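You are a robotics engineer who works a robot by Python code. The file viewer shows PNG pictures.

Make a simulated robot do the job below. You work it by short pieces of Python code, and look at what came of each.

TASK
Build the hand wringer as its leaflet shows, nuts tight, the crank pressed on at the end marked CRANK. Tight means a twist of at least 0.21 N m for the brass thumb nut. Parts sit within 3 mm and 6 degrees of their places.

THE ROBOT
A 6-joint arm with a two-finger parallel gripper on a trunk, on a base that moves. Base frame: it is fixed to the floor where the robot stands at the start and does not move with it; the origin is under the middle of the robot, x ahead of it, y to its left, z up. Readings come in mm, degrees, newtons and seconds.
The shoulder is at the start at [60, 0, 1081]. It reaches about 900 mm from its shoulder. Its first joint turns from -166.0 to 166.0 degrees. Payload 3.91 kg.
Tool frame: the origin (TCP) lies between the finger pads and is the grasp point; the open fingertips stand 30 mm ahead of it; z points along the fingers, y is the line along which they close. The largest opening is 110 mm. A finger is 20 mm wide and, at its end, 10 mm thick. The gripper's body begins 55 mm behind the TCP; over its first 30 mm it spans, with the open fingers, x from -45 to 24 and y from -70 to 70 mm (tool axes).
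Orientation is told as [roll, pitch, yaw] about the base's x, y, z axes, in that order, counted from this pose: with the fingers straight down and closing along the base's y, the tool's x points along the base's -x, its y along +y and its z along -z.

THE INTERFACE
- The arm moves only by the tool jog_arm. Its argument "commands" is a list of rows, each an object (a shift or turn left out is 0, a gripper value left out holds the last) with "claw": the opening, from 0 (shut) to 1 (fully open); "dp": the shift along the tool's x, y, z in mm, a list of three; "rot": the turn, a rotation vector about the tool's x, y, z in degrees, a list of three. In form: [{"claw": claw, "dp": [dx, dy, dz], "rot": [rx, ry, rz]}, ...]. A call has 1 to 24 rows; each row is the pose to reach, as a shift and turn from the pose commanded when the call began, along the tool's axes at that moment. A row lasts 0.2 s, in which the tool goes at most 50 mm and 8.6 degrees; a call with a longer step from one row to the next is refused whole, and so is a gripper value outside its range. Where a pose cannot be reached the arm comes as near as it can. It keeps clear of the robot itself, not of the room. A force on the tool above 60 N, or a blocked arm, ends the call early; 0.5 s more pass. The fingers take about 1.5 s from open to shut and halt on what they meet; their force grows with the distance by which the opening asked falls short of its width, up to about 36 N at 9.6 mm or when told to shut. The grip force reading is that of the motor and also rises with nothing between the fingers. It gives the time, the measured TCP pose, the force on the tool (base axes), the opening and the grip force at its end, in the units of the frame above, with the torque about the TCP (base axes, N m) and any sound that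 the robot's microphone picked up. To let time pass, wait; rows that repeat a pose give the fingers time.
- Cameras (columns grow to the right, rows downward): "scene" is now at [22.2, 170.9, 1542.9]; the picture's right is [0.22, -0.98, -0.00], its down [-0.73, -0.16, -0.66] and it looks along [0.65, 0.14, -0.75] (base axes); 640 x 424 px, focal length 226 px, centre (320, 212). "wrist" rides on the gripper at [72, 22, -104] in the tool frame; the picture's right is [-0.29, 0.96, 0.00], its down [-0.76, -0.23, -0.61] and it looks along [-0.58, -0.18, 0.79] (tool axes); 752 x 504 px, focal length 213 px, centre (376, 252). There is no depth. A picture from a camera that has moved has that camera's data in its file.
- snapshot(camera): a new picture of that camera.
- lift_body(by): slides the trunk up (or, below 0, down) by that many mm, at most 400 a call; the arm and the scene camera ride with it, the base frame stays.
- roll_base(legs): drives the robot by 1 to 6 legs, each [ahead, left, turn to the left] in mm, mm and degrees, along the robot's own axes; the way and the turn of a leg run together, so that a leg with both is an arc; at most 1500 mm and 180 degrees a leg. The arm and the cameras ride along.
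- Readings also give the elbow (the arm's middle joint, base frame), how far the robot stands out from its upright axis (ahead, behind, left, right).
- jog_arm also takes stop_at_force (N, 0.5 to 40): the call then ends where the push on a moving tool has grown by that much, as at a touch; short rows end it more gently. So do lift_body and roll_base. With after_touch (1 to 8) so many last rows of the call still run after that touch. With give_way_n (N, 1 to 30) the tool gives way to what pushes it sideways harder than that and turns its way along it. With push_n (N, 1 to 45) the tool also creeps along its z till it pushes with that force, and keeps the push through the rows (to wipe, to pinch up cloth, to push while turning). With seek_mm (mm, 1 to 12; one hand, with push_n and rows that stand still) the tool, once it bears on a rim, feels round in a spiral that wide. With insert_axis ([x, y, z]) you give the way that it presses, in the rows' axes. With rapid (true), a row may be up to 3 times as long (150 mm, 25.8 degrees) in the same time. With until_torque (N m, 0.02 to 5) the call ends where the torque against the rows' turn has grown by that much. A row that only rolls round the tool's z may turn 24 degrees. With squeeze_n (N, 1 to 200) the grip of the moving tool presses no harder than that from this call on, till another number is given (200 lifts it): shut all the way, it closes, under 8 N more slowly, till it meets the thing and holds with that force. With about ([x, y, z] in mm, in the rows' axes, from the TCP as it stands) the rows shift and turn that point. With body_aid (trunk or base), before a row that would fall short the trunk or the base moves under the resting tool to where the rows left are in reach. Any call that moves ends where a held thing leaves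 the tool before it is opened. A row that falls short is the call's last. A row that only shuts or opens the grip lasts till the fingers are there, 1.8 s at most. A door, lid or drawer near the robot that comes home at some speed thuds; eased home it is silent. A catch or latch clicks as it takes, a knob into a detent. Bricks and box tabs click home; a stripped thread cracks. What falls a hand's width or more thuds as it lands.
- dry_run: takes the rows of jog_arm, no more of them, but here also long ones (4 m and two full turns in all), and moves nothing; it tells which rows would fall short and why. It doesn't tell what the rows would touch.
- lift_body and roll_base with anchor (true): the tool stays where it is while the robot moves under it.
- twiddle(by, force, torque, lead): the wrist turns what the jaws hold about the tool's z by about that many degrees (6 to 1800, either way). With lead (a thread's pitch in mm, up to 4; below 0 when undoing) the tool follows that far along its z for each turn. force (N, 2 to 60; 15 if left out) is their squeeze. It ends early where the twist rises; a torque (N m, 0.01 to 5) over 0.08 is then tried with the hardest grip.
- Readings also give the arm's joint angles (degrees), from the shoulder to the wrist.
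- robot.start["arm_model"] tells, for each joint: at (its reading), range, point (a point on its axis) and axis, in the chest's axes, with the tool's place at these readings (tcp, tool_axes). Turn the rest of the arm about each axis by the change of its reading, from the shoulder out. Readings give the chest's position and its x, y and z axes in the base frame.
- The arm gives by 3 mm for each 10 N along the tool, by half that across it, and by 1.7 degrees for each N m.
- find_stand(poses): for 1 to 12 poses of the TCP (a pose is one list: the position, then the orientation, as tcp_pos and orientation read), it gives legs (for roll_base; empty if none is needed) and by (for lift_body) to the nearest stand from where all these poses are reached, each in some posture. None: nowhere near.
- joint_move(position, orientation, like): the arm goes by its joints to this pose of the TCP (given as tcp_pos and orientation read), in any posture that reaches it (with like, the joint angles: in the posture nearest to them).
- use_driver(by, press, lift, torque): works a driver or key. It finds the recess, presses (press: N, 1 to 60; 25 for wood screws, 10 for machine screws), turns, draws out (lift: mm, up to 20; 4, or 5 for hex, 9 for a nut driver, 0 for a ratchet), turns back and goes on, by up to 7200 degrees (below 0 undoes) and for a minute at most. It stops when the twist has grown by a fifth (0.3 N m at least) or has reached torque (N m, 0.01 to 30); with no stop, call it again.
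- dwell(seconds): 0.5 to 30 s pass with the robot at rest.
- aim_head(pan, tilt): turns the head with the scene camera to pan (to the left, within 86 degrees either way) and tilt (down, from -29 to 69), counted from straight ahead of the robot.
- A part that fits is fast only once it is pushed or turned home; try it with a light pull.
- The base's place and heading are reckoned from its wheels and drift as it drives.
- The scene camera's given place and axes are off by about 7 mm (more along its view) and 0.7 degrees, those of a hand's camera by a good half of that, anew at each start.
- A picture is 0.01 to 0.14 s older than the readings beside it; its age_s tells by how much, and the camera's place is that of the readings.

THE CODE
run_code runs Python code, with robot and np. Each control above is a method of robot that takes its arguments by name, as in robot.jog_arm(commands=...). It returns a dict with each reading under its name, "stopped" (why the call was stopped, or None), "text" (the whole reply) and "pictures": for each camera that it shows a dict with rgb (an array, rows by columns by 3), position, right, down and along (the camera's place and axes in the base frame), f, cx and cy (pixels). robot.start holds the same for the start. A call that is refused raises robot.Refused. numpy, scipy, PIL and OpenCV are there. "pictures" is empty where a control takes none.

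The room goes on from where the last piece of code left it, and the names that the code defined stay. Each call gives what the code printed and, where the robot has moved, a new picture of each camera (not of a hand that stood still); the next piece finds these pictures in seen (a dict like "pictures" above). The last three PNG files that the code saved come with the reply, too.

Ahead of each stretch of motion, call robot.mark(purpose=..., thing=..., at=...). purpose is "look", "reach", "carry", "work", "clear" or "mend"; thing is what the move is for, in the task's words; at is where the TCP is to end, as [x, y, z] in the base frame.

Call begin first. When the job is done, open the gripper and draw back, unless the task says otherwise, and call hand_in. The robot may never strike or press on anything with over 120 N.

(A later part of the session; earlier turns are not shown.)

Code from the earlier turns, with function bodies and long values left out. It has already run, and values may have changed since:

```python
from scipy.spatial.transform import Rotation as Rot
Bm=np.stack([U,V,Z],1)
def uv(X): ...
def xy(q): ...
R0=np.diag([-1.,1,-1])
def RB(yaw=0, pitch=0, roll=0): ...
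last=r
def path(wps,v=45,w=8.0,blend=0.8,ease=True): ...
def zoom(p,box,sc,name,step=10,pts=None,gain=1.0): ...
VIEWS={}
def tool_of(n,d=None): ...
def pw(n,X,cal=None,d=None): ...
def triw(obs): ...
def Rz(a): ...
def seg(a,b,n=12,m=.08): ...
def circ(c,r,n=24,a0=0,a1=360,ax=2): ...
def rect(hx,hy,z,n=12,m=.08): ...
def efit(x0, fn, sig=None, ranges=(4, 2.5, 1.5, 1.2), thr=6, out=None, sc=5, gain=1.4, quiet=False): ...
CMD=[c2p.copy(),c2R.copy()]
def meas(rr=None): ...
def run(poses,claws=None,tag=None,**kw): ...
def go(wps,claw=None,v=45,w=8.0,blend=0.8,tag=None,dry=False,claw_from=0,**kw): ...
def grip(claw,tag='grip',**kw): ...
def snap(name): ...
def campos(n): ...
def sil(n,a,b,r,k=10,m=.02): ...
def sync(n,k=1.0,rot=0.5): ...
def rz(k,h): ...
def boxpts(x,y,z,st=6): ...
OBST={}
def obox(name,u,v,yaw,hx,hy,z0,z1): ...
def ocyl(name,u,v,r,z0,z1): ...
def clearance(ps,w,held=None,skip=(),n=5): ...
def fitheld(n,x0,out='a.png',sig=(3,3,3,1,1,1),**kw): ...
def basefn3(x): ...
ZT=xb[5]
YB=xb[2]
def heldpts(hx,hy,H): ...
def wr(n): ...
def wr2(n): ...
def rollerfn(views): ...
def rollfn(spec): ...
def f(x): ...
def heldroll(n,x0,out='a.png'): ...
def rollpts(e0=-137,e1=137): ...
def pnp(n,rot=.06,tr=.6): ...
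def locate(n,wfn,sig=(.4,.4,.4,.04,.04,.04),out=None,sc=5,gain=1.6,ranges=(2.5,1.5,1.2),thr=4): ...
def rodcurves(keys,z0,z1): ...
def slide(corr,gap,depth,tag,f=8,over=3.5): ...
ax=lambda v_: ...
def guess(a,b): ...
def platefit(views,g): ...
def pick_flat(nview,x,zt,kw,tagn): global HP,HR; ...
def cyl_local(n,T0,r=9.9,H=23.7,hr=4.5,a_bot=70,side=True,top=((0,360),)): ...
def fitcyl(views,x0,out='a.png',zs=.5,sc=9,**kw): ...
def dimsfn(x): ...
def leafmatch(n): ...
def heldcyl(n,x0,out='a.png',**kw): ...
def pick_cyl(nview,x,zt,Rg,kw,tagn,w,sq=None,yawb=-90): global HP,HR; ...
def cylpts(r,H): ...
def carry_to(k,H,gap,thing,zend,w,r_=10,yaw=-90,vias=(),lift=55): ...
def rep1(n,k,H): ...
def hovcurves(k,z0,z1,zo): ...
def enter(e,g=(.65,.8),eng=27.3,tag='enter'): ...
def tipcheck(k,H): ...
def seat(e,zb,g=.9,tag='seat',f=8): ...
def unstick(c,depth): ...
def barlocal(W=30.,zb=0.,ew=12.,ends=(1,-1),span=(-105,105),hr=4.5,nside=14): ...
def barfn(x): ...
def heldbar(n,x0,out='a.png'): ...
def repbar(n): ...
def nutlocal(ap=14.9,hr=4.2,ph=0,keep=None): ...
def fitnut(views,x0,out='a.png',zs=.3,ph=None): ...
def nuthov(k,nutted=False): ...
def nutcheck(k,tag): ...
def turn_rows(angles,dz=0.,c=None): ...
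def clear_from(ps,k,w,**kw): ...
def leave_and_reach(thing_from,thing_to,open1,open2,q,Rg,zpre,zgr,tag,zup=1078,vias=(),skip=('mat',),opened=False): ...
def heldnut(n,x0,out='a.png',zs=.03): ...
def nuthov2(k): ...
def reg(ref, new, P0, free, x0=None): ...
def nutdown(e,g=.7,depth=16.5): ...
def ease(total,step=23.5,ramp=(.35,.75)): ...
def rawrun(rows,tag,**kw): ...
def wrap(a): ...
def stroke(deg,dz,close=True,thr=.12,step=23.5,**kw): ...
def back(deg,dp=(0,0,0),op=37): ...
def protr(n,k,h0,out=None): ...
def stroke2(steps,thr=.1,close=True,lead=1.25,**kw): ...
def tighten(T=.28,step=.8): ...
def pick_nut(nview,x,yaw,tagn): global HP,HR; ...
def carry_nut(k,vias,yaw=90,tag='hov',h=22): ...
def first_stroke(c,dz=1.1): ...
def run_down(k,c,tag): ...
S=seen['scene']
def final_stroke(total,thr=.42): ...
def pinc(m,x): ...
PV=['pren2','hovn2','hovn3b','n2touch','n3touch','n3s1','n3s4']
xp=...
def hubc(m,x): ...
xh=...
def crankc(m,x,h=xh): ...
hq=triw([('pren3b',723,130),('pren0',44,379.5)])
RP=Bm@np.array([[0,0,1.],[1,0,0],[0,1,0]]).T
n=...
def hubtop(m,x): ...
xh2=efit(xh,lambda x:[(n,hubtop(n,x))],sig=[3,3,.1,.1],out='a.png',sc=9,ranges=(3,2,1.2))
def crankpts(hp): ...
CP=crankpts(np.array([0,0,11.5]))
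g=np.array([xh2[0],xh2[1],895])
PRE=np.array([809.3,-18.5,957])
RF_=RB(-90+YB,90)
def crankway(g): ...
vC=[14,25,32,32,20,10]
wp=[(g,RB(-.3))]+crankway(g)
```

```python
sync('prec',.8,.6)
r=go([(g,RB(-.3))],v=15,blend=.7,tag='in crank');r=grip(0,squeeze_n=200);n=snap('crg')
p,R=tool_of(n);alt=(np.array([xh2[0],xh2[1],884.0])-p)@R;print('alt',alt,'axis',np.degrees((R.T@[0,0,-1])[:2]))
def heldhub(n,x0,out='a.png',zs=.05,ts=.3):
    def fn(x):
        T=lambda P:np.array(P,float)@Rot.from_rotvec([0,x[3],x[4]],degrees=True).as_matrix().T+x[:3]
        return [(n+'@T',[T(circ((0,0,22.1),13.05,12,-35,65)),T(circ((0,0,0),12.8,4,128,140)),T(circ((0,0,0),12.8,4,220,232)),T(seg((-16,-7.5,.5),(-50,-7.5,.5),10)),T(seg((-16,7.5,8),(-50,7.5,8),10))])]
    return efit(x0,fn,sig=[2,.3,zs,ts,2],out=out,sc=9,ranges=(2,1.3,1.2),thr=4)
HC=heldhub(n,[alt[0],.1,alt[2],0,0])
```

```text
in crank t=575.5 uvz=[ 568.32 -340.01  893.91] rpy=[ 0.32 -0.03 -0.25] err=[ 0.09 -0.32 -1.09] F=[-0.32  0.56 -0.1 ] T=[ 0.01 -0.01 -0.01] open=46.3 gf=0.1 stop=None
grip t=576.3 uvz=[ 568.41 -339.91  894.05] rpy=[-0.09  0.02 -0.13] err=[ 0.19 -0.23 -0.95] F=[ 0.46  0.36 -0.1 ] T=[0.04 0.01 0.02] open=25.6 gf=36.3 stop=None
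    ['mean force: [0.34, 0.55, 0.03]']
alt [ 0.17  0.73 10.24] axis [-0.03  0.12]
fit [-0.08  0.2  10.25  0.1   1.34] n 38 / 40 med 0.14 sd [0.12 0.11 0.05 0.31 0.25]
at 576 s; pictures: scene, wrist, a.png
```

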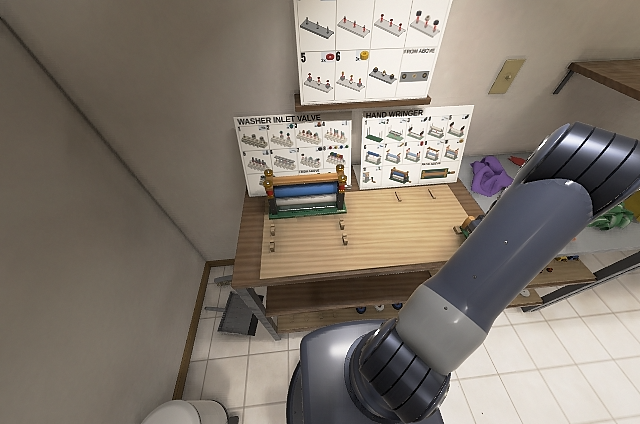

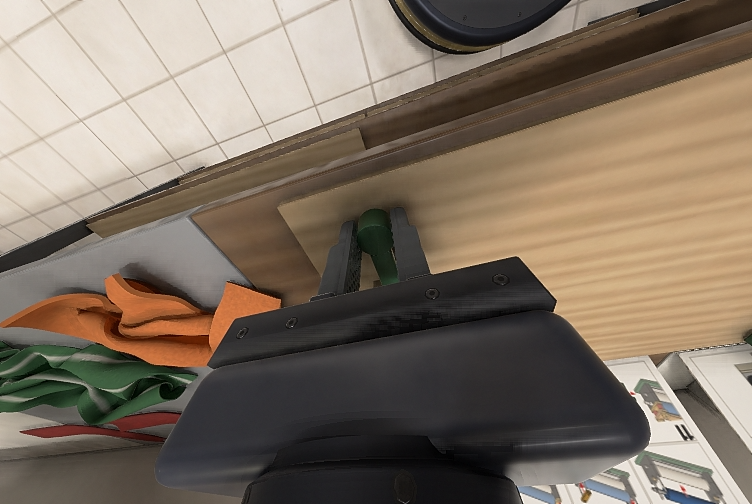

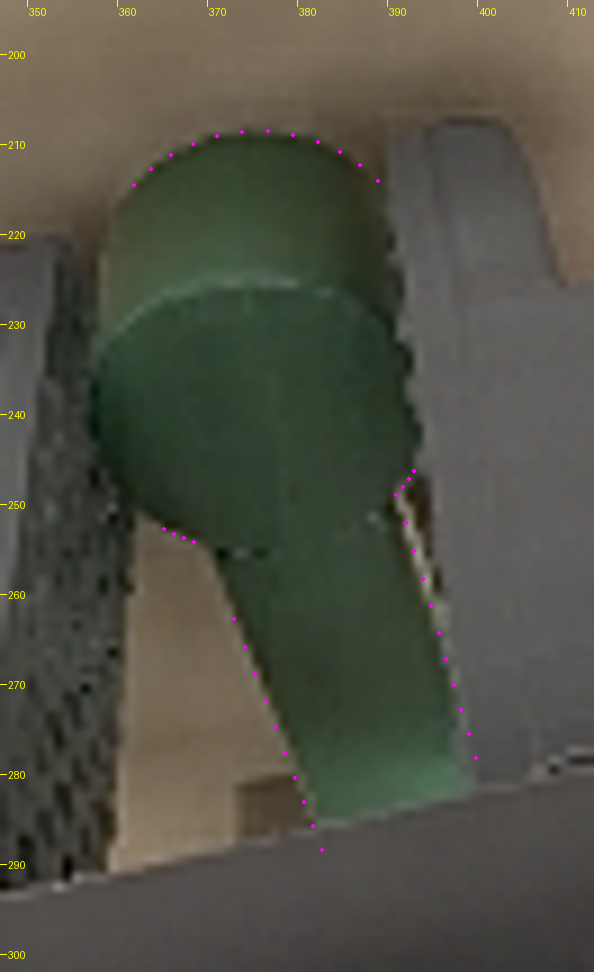

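```python
sync('crg',.6,.3)
for k_ in('hub','crankh','crankarm'): del OBST[k_]
obox('crblock',637,-339,0,13,20,860,876);obox('pin',809.3,41,0,9,16.3,948,966)
CP=crankpts(HC[:3]);wp=crankway(uv(CMD[0]))
ps=path(wp,vC,7,1.0);print(len(ps))
assert clear_from(ps,1,26,held=CP,n=6)>3;assert go(wp,v=vC,w=7,blend=1.0,dry=True)
robot.mark(purpose='carry',thing='crank',at=list(xy(PRE)))
r=go(wp,v=vC,w=7,blend=1.0,tag='prepin');print(r['joint angles'],r['elbow']);n=snap('prepin');leafmatch(n)
zoom(VIEWS[n],(330,150,430,300),7,'a.png',gain=1.4)
```

```text
26
clear [('pin', (10.9, 0.98)), ('mat', (16.4, 0.96)), ('crblock', (21.2, 0.0)), ('leaflet', (33.4, 0.98)), ('strip1', (42.0, 0.96)), ('upR', (43.4, 0.98))]
26 every row is in reach
prepin t=579.4 uvz=[ 693.46 -205.77  991.3 ] rpy=[  2.91  32.29 -51.54] err=[-0.73  1.99  0.65] F=[ 0.69  0.37 -1.9 ] T=[0.05 0.02 0.04] open=25.6 gf=36.3 stop=None
prepin t=582.4 uvz=[808.27 -17.25 957.22] rpy=[ 59.79  89.72 -30.14] err=[-1.03  1.25  0.22] F=[ 0.48 -0.41 -2.5 ] T=[-0.01  0.04  0.01] open=25.6 gf=36.2 stop=None
[27.6, 80.1, 0.0, 44.2, 73.5, 112.4, 52.1] [573.3, 116.5, 1174.8]
prepin 14
at 582 s; pictures: scene, wrist, a.png
```

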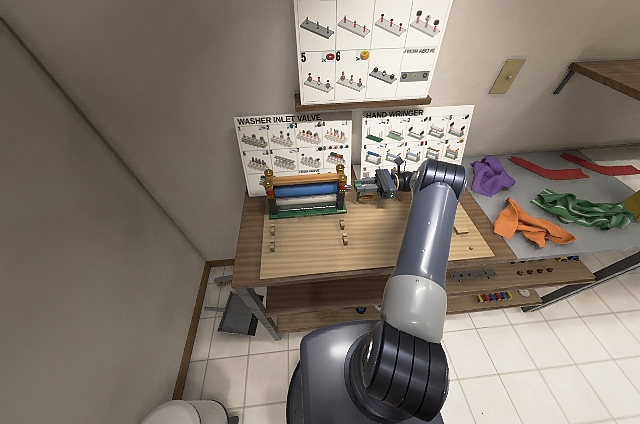

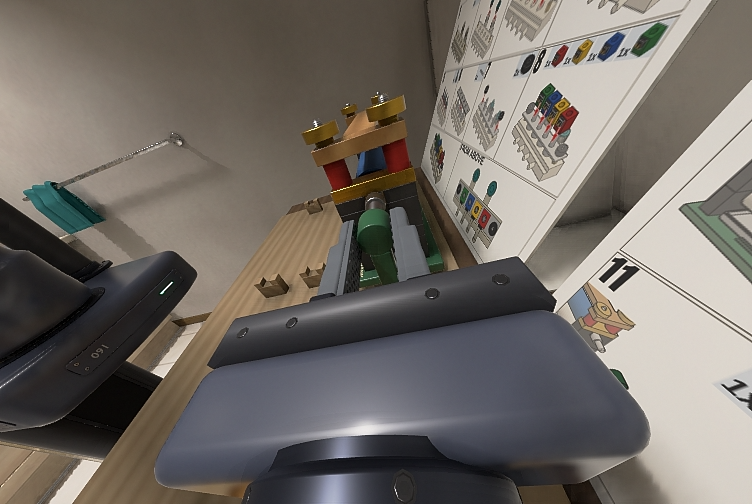

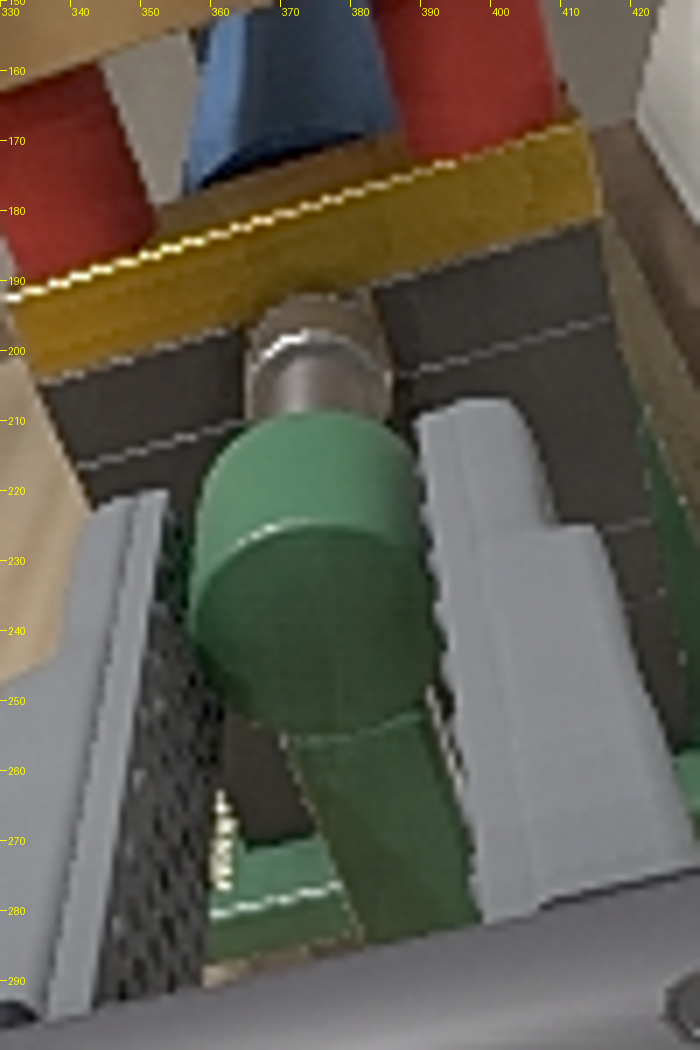

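```python
def pinview(n,out='b.png',x0=None,vmin=None):
    def cs(x):
        u,z,vc=x;ve=vc-18.3
        c=campos(n)-[u,vc,z];a=np.degrees(np.arctan2(c[0],c[2]))
        return sil(n,(u,vc-5,z),(u,vc-1,z),6,4)+sil(n,(u,vc+1,z),(u,vc+6,z),9.05,4)+[circ((u,vc,z),9.05,12,a-85,a+85,ax=1),circ((u,vc+13,z),9.05,10,a-70,a+70,ax=1)][:1]
    return efit([809.3,957,43.1] if x0 is None else x0,lambda x:[(n,cs(x))],sig=[2,2,.1],out=out,sc=14,ranges=(2,1.3,1.2),thr=4)
n='prepin';VIEWS[n]['d']=pnp(n);print(VIEWS[n]['d'])
HC2=heldhub(n,[HC[0],HC[1],HC[2],0,0])
xq=pinview(n)
def hubrep(n,HC,xq):
    p,R=tool_of(n);ax=R@Rot.from_rotvec([0,HC[3],0],degrees=True).as_matrix()[:,2];f=p+R@HC[:3]+22.1*ax
    e=f-[xq[0],xq[2]-18.3,xq[1]];print('face - pin end',e,'axis u,z deg',np.degrees(ax[[0,2]]),'arm roll',np.degrees(R[0,0]));return e
e=hubrep(n,HC2,xq);hubrep(n,HC2,[809.3,957,43.1])
```

```text
[ 0.19  0.39 -0.37  0.    0.02 -0.04]
fit [-0.09  0.1  10.25  0.09  0.59] n 35 / 40 med 0.26 sd [0.12 0.11 0.05 0.31 0.32]
fit [809.27 957.37  43.1 ] n 26 / 28 med 0.25 sd [0.1  0.14 0.1 ]
face - pin end [-0.44 -9.63 -0.92] axis u,z deg [-0.06  0.01] arm roll -0.18314257355754415
face - pin end [-0.47 -9.64 -0.55] axis u,z deg [-0.06  0.01] arm roll -0.18314257355754415
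at 582 s; pictures: a.png, b.png
```

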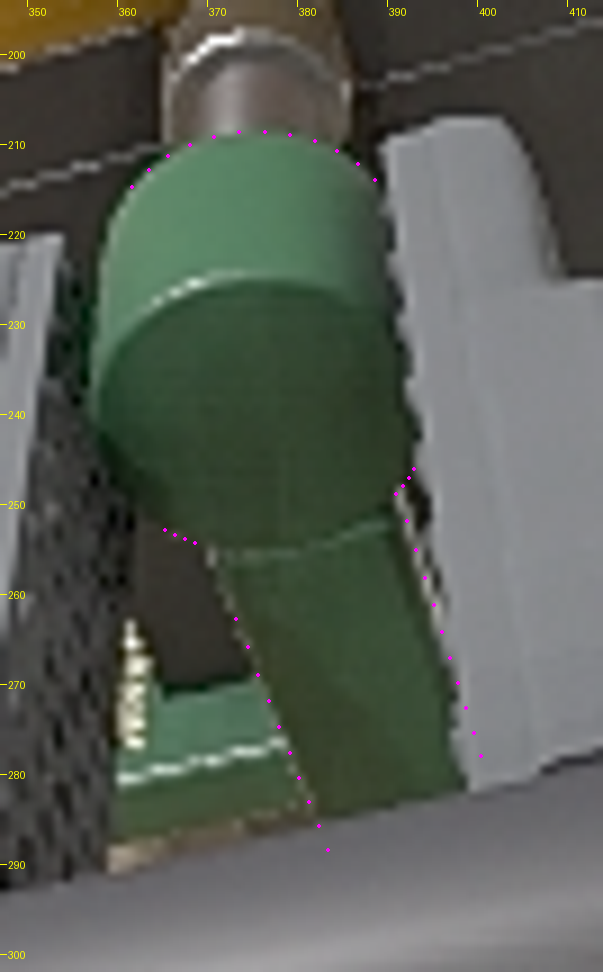

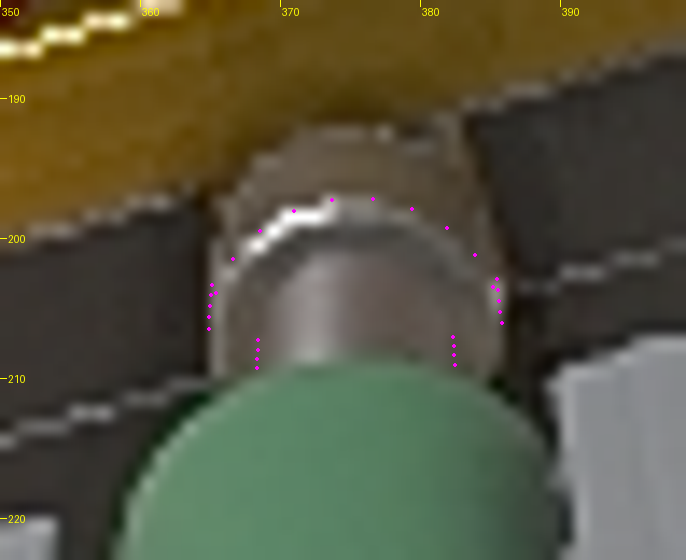

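```python
AX=np.array([np.radians(.17),1,0.])
def rowsv(st,ds): return [(xy(st+AX*d),CMD[1].copy()) for d in ds]
robot.mark(purpose='work',thing='crank onto the pin',at=list(xy([809.3,10.8,957])))
st=uv(CMD[0])+[.4,0,.6];v0=uv(meas()[0])[1];F0=uv(last['force'])
r=run(rowsv(st,[2,5,7.5,9,10,11,12,13.5,15,17,19,21,23,24.5,26,27,28,29]),tag='slide on',stop_at_force=7)
print('went',uv(meas()[0])[1]-v0);n=snap('pin1');leafmatch(n);VIEWS[n]['d']=pnp(n);HC3=heldhub(n,HC2,zs=.5);hubrep(n,HC3,xq)
zoom(VIEWS[n],(330,170,430,300),7,'b.png',gain=1.4)
```

```text
slide on t=586.3 uvz=[809.45  10.34 957.69] rpy=[90.6  89.8   0.61] err=[-0.34 -0.16  0.09] F=[-0.36 -2.01  0.7 ] T=[ 0.1  -0.02 -0.2 ] open=25.6 gf=35.9 stop=None
    ['heard: snap']
went 27.588608650582028
pin1 15
fit [0.16 0.11 9.59 0.18 1.2 ] n 34 / 40 med 0.1 sd [0.27 0.12 0.45 0.31 0.26]
face - pin end [ 0.04 17.21 -0.1 ] axis u,z deg [0.04 0.19] arm roll -0.23696330848999295
at 586 s; pictures: scene, wrist, a.png, b.png
```

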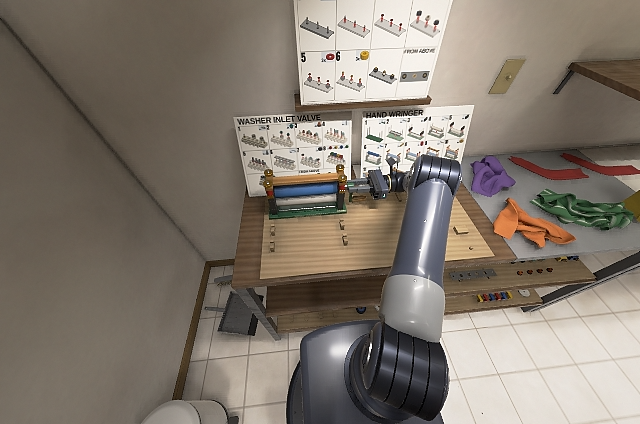

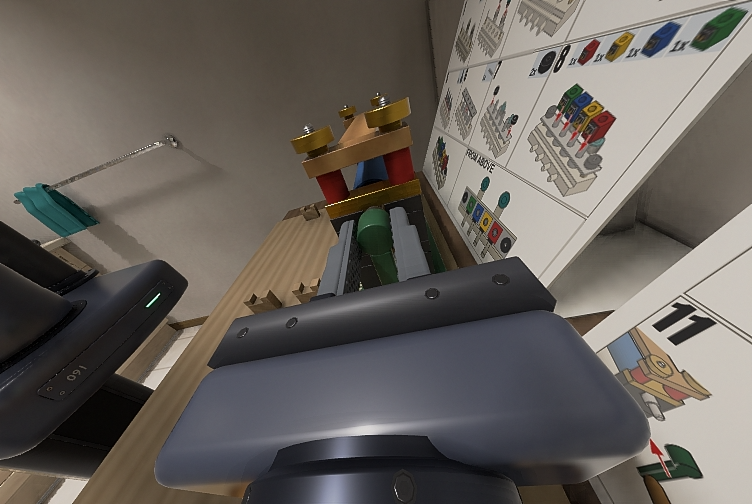

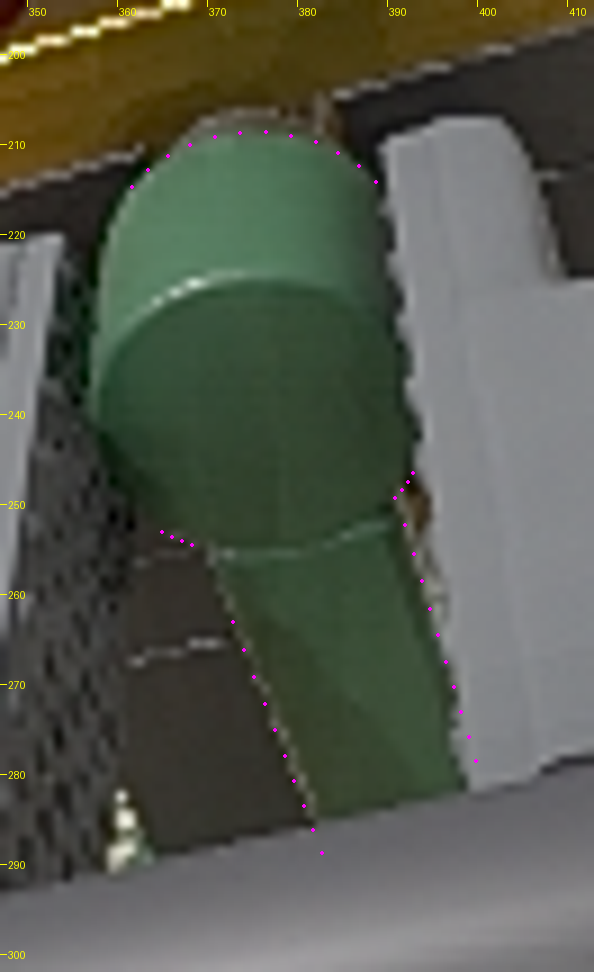

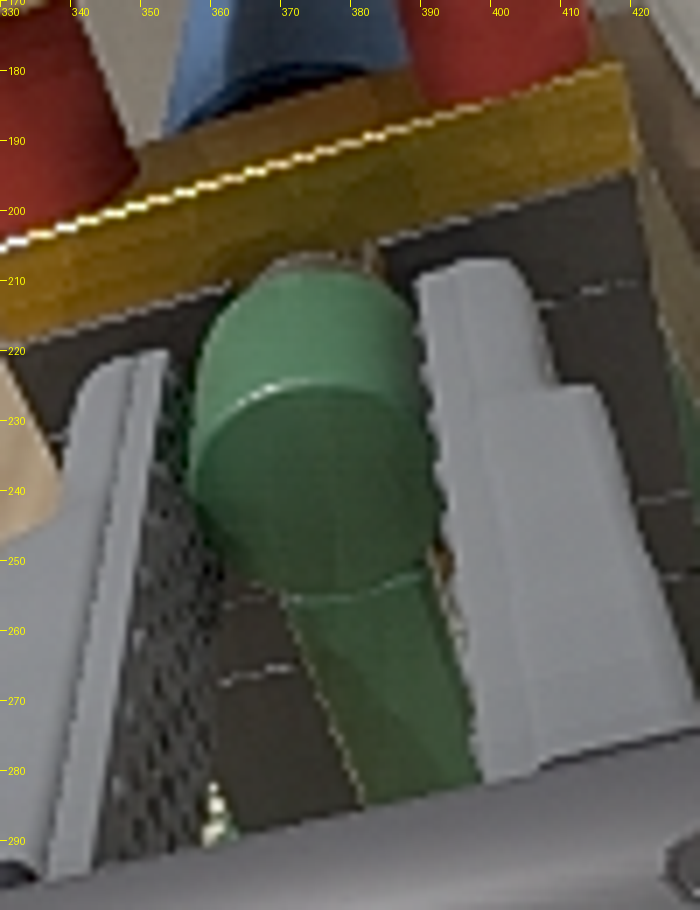

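```python
st=uv(CMD[0]);v1=uv(meas()[0])[1]
r=run(rowsv(st,[.6,1.2,1.8,2.4,3,3.5,4]),tag='press',stop_at_force=9)
v2=uv(meas()[0])[1];print('pressed on by',v2-v1)
n=snap('pin2');leafmatch(n);VIEWS[n]['d']=pnp(n);HC3=heldhub(n,HC2,zs=.5,out=None);hubrep(n,HC3,xq)
zoom(VIEWS[n],(330,170,430,300),7,'b.png',gain=1.4)
```

```text
press t=587.9 uvz=[809.17  11.74 957.54] rpy=[ 69.9   89.75 -20.02] err=[-0.63 -2.76 -0.06] F=[-2.82 -8.24 -2.6 ] T=[0.04 0.02 0.01] open=25.6 gf=36.3 stop=None
pressed on by 1.4010112384320905
pin2 13
fit [0.03 0.12 9.96 0.13 1.3 ] n 34 / 40 med 0.17 sd [0.25 0.12 0.41 0.29 0.27]
face - pin end [ 0.36 18.96 -0.21] axis u,z deg [-0.02  0.09] arm roll -0.21160322149854174
at 588 s; pictures: scene, wrist, b.png
```

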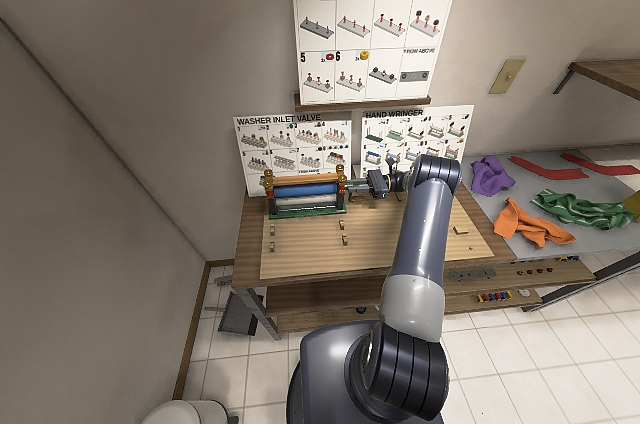

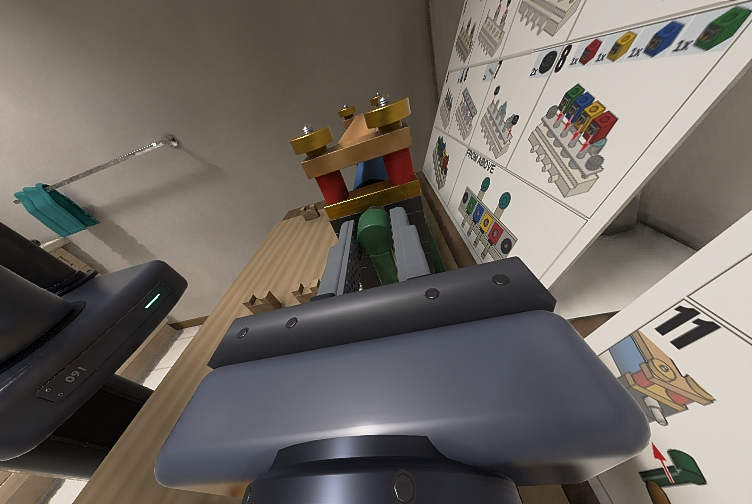

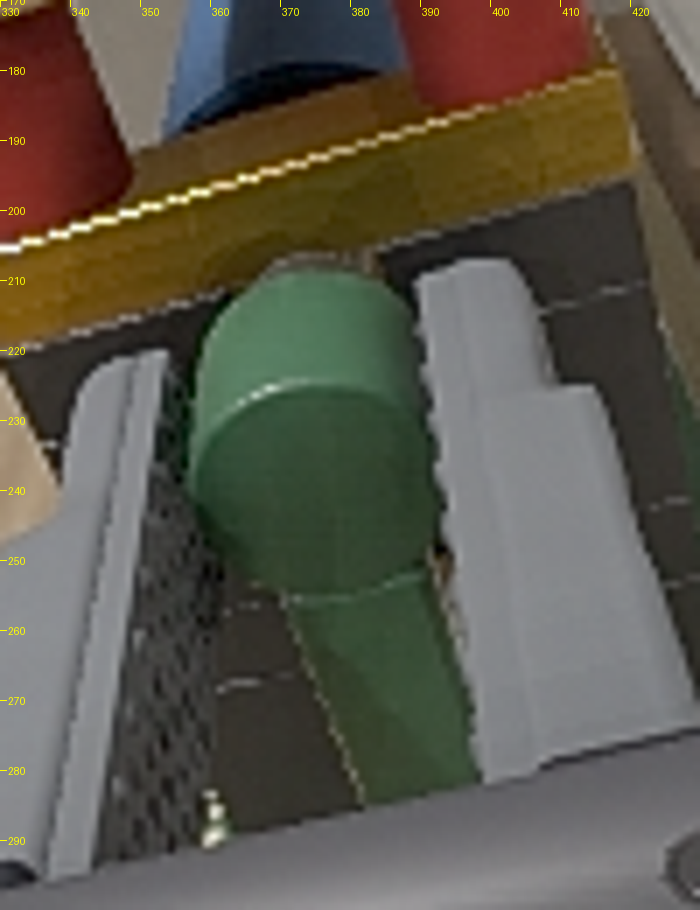

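```python
st=uv(CMD[0])
r=run(rowsv(st,[-1,-2.2,-3.2,-4,-4.6,-5,-5,-5]),tag='pull');print('moved',uv(meas()[0])[1]-v2)
n=snap('pin3');zoom(VIEWS[n],(330,170,430,300),7,'b.png',gain=1.4)
```

```text
pull t=590.2 uvz=[808.91  11.47 957.14] rpy=[80.67 89.86 -9.31] err=[-0.88  1.97 -0.46] F=[ 1.4   2.46 -0.5 ] T=[ 0.05 -0.02 -0.05] open=25.6 gf=35.9 stop=None
    ['mean force: [-0.18, 0.95, -1.39]']
moved -0.2689319833802717
at 590 s; pictures: scene, wrist, b.png
```

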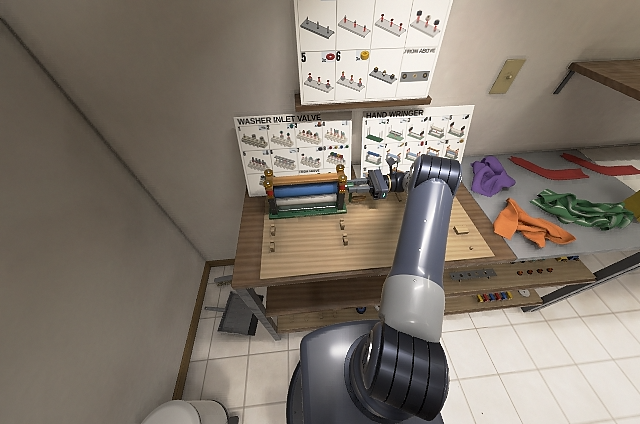

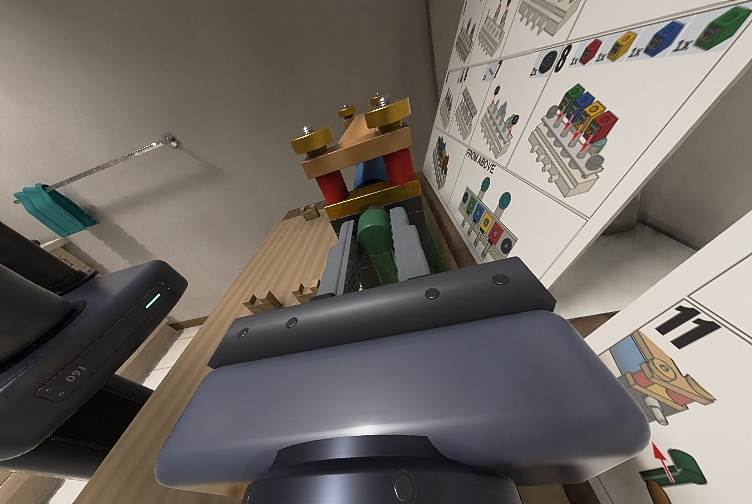

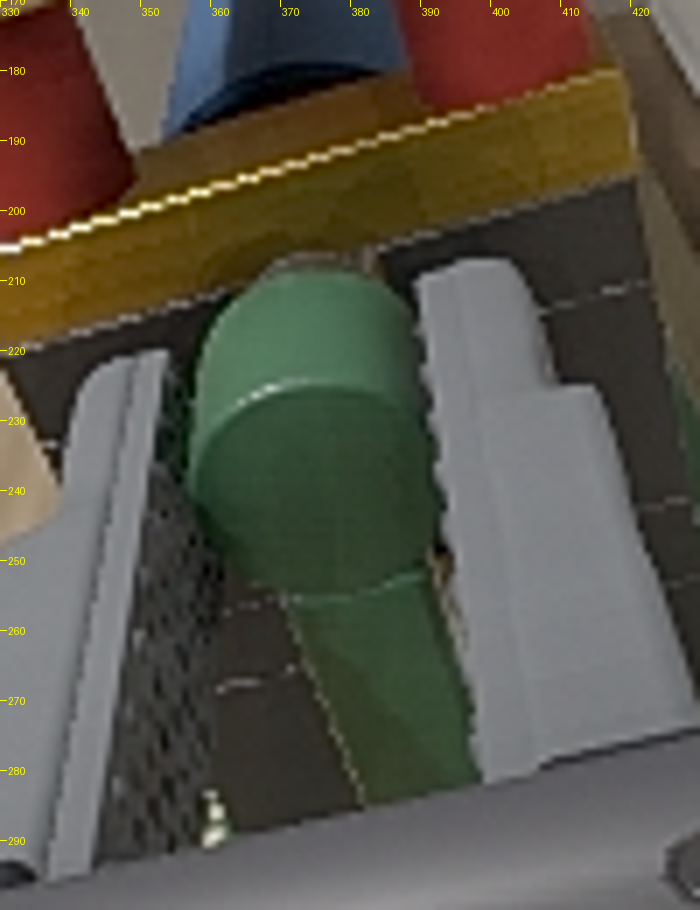

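```python
st=uv(CMD[0])
r=run(rowsv(st,[-.5,-1,-1.5,-2,-2.5,-3,-3.5,-4,-4.5]),tag='pull',stop_at_force=4);print('moved',uv(meas()[0])[1]-v2)
n=snap('pin4');zoom(VIEWS[n],(330,170,430,300),7,'b.png',gain=1.4)
```

```text
pull t=591.8 uvz=[809.07  10.53 957.26] rpy=[ 52.24  89.81 -37.81] err=[-0.7   5.53 -0.34] F=[-0.01  1.08 -1.1 ] T=[ 0.03  0.01 -0.04] open=25.6 gf=36.4 stop=stopped in row 5: the force on the tool changed by as much as was asked; the commanded pose now lies on the row's line, as far along as the tool got
    ["stopped in row 5: the force on the tool changed by as much as was asked; the commanded pose now lies on the row's line, as far along as the tool got"]
moved -1.2067964087992866
at 592 s; pictures: scene, wrist, b.png
```

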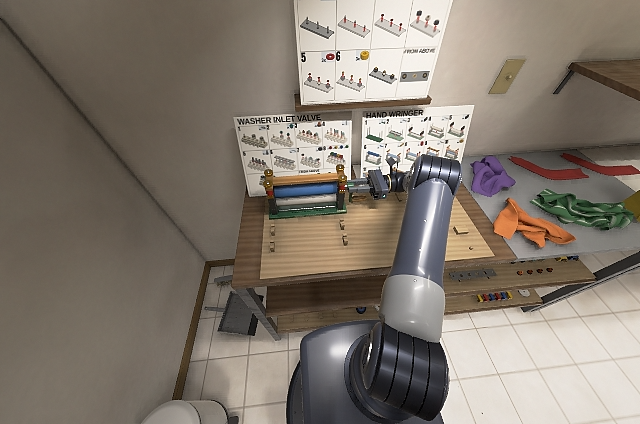

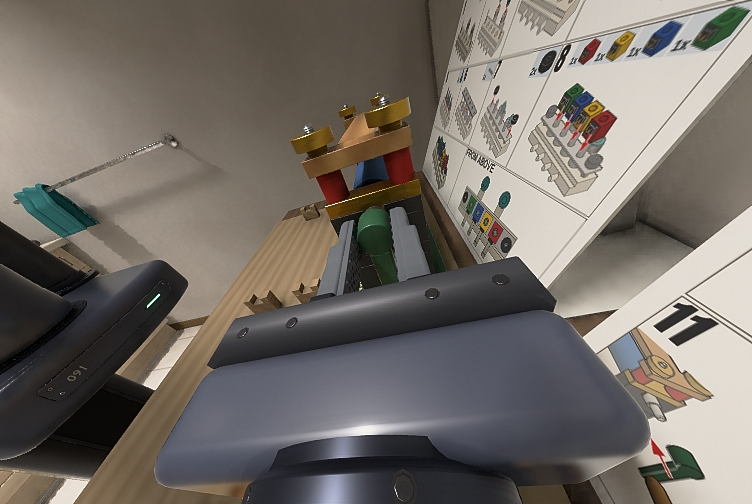

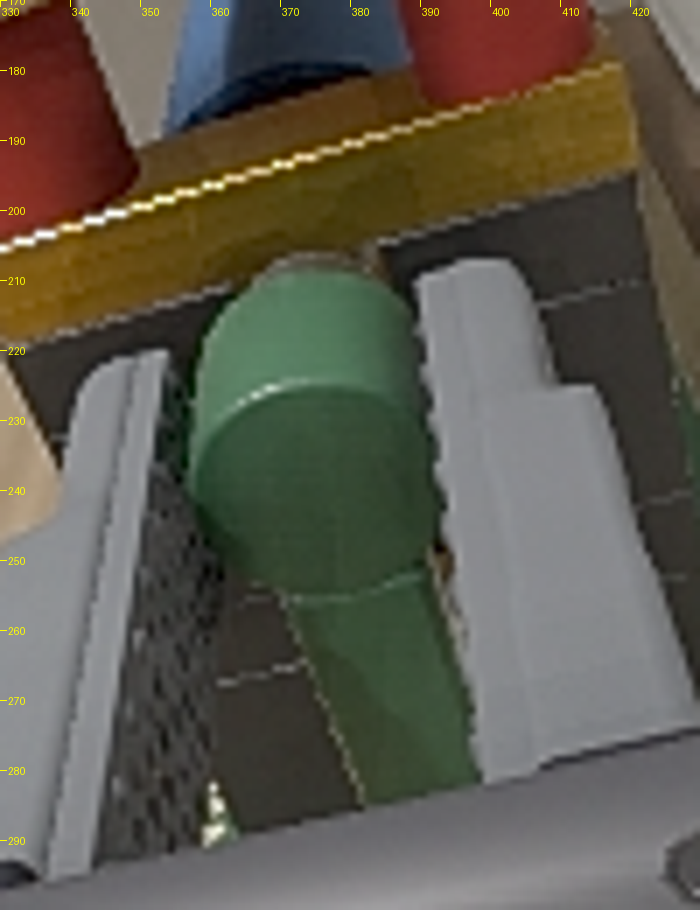

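```python
obox('pin',809.3,38,0,13,18,944,971);obox('crankarm',809.3,25,0,8,4.5,880,958);obox('crankh',809.3,-8,0,11.5,29.5,877,902)
p0=uv(CMD[0]);R_=CMD[1].copy();END=np.array([700,-125,1075.])
wp=[(p0+[0,-32,3],R_),([790,-65,1000],RB(-86,78)),(END,RB(-68,52))];v=[14,28,32]
assert clearance(path(wp,v,7),50,n=6)>3;assert go(wp,v=v,w=7,dry=True)
robot.mark(purpose='clear',thing='crank',at=list(xy(END)))
grip(50/110,'open');r=go(wp,v=v,w=7,claw=80/110,claw_from=5,tag='away');n=snap('fin');leafmatch(n);VIEWS[n]['d']=pnp(n)
zoom(VIEWS[n],(220,60,520,300),4.5,'a.png',gain=1.3,step=20)
S=robot.snapshot(camera='scene')['pictures']['scene'];zoom(S,(250,150,400,235),8,'b.png',step=20)
```

```text
clear [('pin', (11.4, 0.08)), ('crankh', (15.6, 0.0)), ('crankarm', (16.4, 0.08)), ('upR', (20.9, 0.0)), ('sRF', (22.5, 0.0)), ('sRN', (22.6, 0.0))]
11 would fall short: row 7, 8, 9, 10, 11 (row 7: joint 5 at its end (1 is at the shoulder); short by 20.0 mm and 5.0 degrees; the last pose is in reach with the trunk moved by 50.0 mm; with body_aid the robot looks for a place from which the rows are in reach)
Traceback (most recent call last):
  File "code164", line 5, in <module>
    assert clearance(path(wp,v,7),50,n=6)>3;assert go(wp,v=v,w=7,dry=True)
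                                                   ~~^^^^^^^^^^^^^^^^^^^^^
AssertionError
at 592 s; pictures: scene, wrist
```

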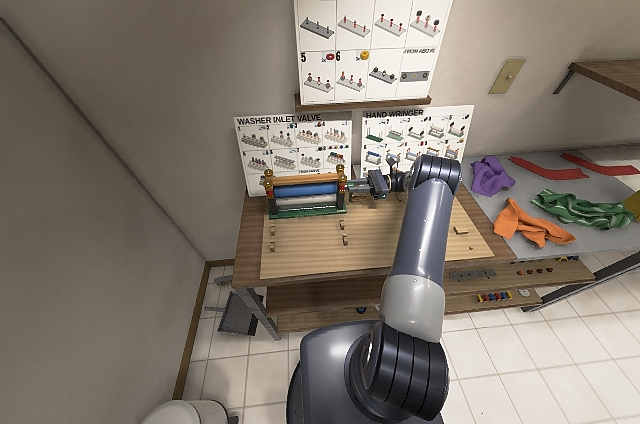

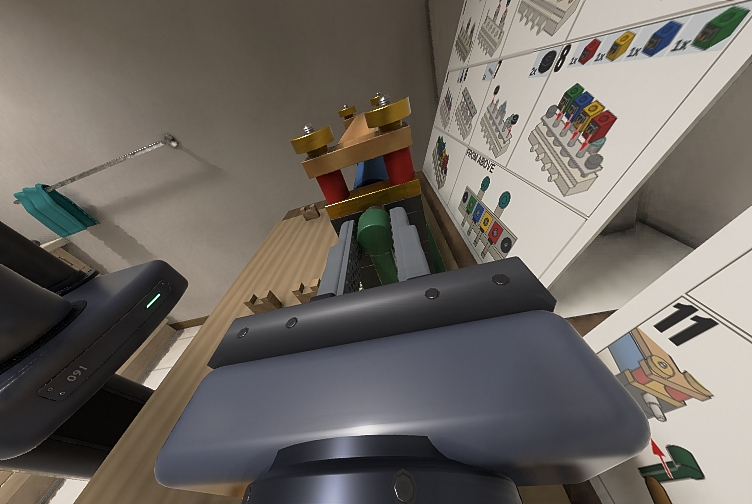

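```python
END=np.array([680,-85,1030.])
wp=[(p0+[0,-30,2],R_),([780,-55,980],RB(-100,82)),(END,RB(-125,60))];v=[14,28,32]
assert clearance(path(wp,v,7),50,n=6)>3;assert clear_from(path(wp,v,7),4,80,n=3)>3;assert go(wp,v=v,w=7,dry=True)
robot.mark(purpose='clear',thing='crank',at=list(xy(END)))
grip(50/110,'open');r=go(wp,v=v,w=7,claw=80/110,claw_from=5,tag='away');n=snap('fin');leafmatch(n);VIEWS[n]['d']=pnp(n)
zoom(VIEWS[n],(220,60,520,300),4.5,'a.png',gain=1.3,step=20)
S=robot.snapshot(camera='scene')['pictures']['scene'];zoom(S,(250,150,400,235),8,'b.png',step=20)
```

```text
clear [('pin', (10.9, 0.1)), ('crankh', (15.3, 0.0)), ('crankarm', (16.0, 0.1)), ('upR', (20.6, 0.0)), ('sRF', (22.3, 0.0)), ('sRN', (22.5, 0.0))]
clear [('pin', (55.7, 0.0)), ('crankarm', (58.3, 0.0)), ('crankh', (66.6, 0.0))]
11 every row is in reach
open t=592.6 uvz=[807.91  10.06 957.67] rpy=[ 32.54  89.9  -57.52] err=[-1.16 -0.47  0.41] F=[ 0.05  0.41 -0.8 ] T=[-0.   -0.01  0.03] open=50.4 gf=0.0 stop=None
    ['mean force: [-0.12, 0.47, -0.35]']
away t=595.7 uvz=[ 680.14  -85.58 1030.31] rpy=[  -0.23   60.26 -125.15] err=[ 0.14 -0.58  0.31] F=[ 0.09 -0.04 -0.6 ] T=[ 0.02 -0.03  0.04] open=79.4 gf=0.0 stop=None
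fin 14
at 596 s; pictures: scene, wrist, a.png, b.png
```

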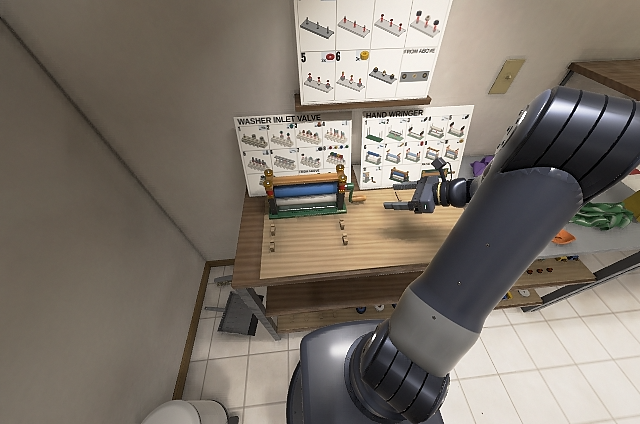

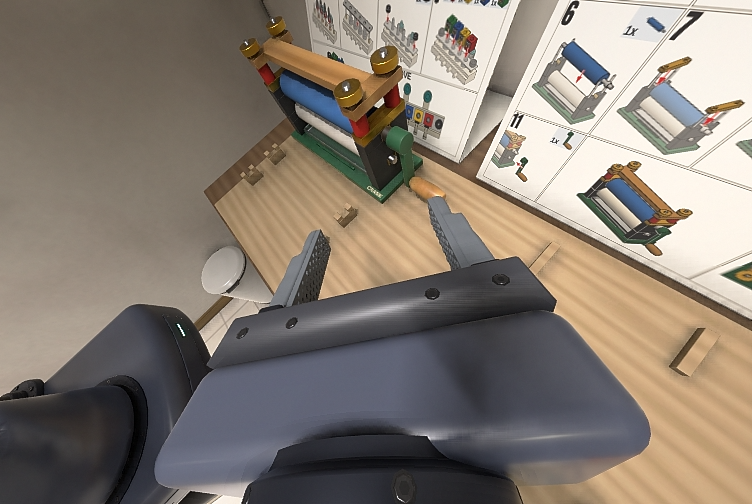

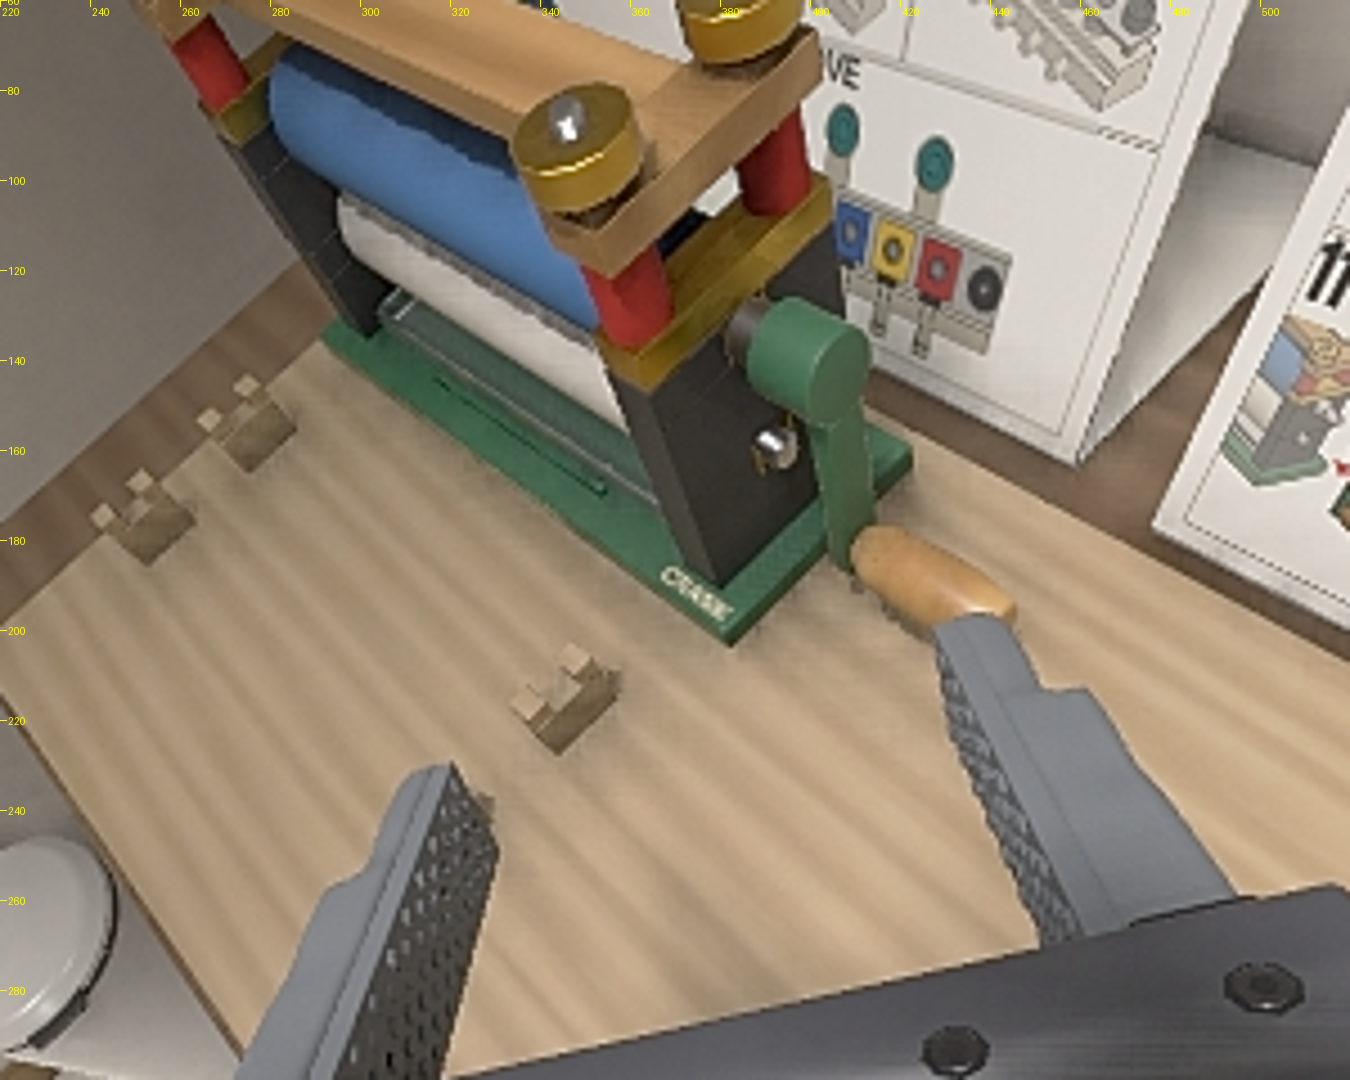

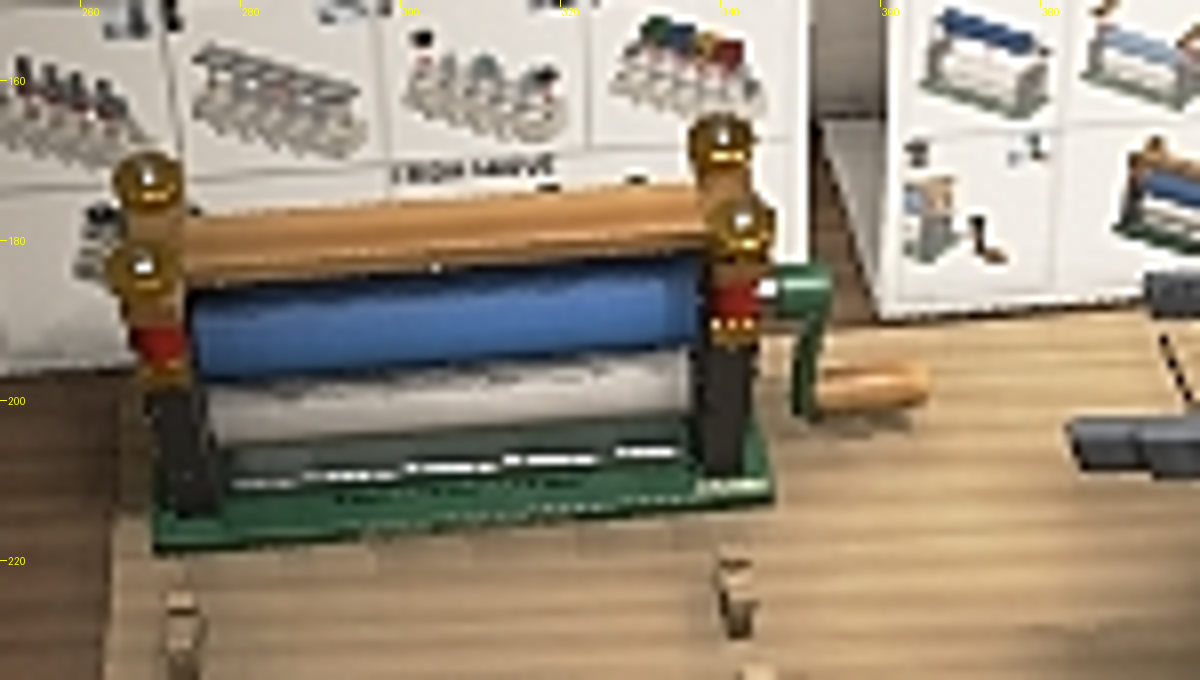

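```python
n='fin'
def crf(x):
    u,vb,z,a=x;Ry_=Rot.from_rotvec([0,a,0],degrees=True).as_matrix();T=lambda P:np.array(P,float)@Ry_.T+[u,vb,z]
    h0,h1=T([0,-20,-67.5]),T([0,-34,-67.5])
    return [T(circ((0,0,0),12.6,14,-100,130,ax=1))]+sil(n,T([0,2,0]),T([0,20,0]),13,7)+[T(seg((7.5,0,-16),(7.5,0,-50),9)),T(seg((-7.5,8,-24),(-7.5,8,-70),9))]
xf=efit([809.3,21,957,0],lambda x:[(n,crf(x))],sig=[1,3,1,5],ranges=(2,1.3,1.2),thr=4)
pts=[pw(n,c) for c in crf(xf)]
for k in('RN','RF','LN','LF'): pts+=[pw(n,circ(rz(k,1025.6),14.5,20)),pw(n,circ(rz(k,ZT),2.9,6))]
for v_ in(67.2,311): pts+=[pw(n,c+[810.5+(v_>100)*.7,v_,0]) for c in rect(38,11,1012.4,7)]
zoom(VIEWS[n],(230,5,460,215),5.5,'a.png',gain=1.3,step=20,pts=np.vstack(pts))
zoom(VIEWS[n],(560,140,720,275),6,'b.png',step=20)
```

```text
fit [809.17  20.41 956.77   0.9 ] n 43 / 46 med 0.19 sd [0.53 0.62 0.69 0.32]
at 596 s; pictures: a.png, b.png
```

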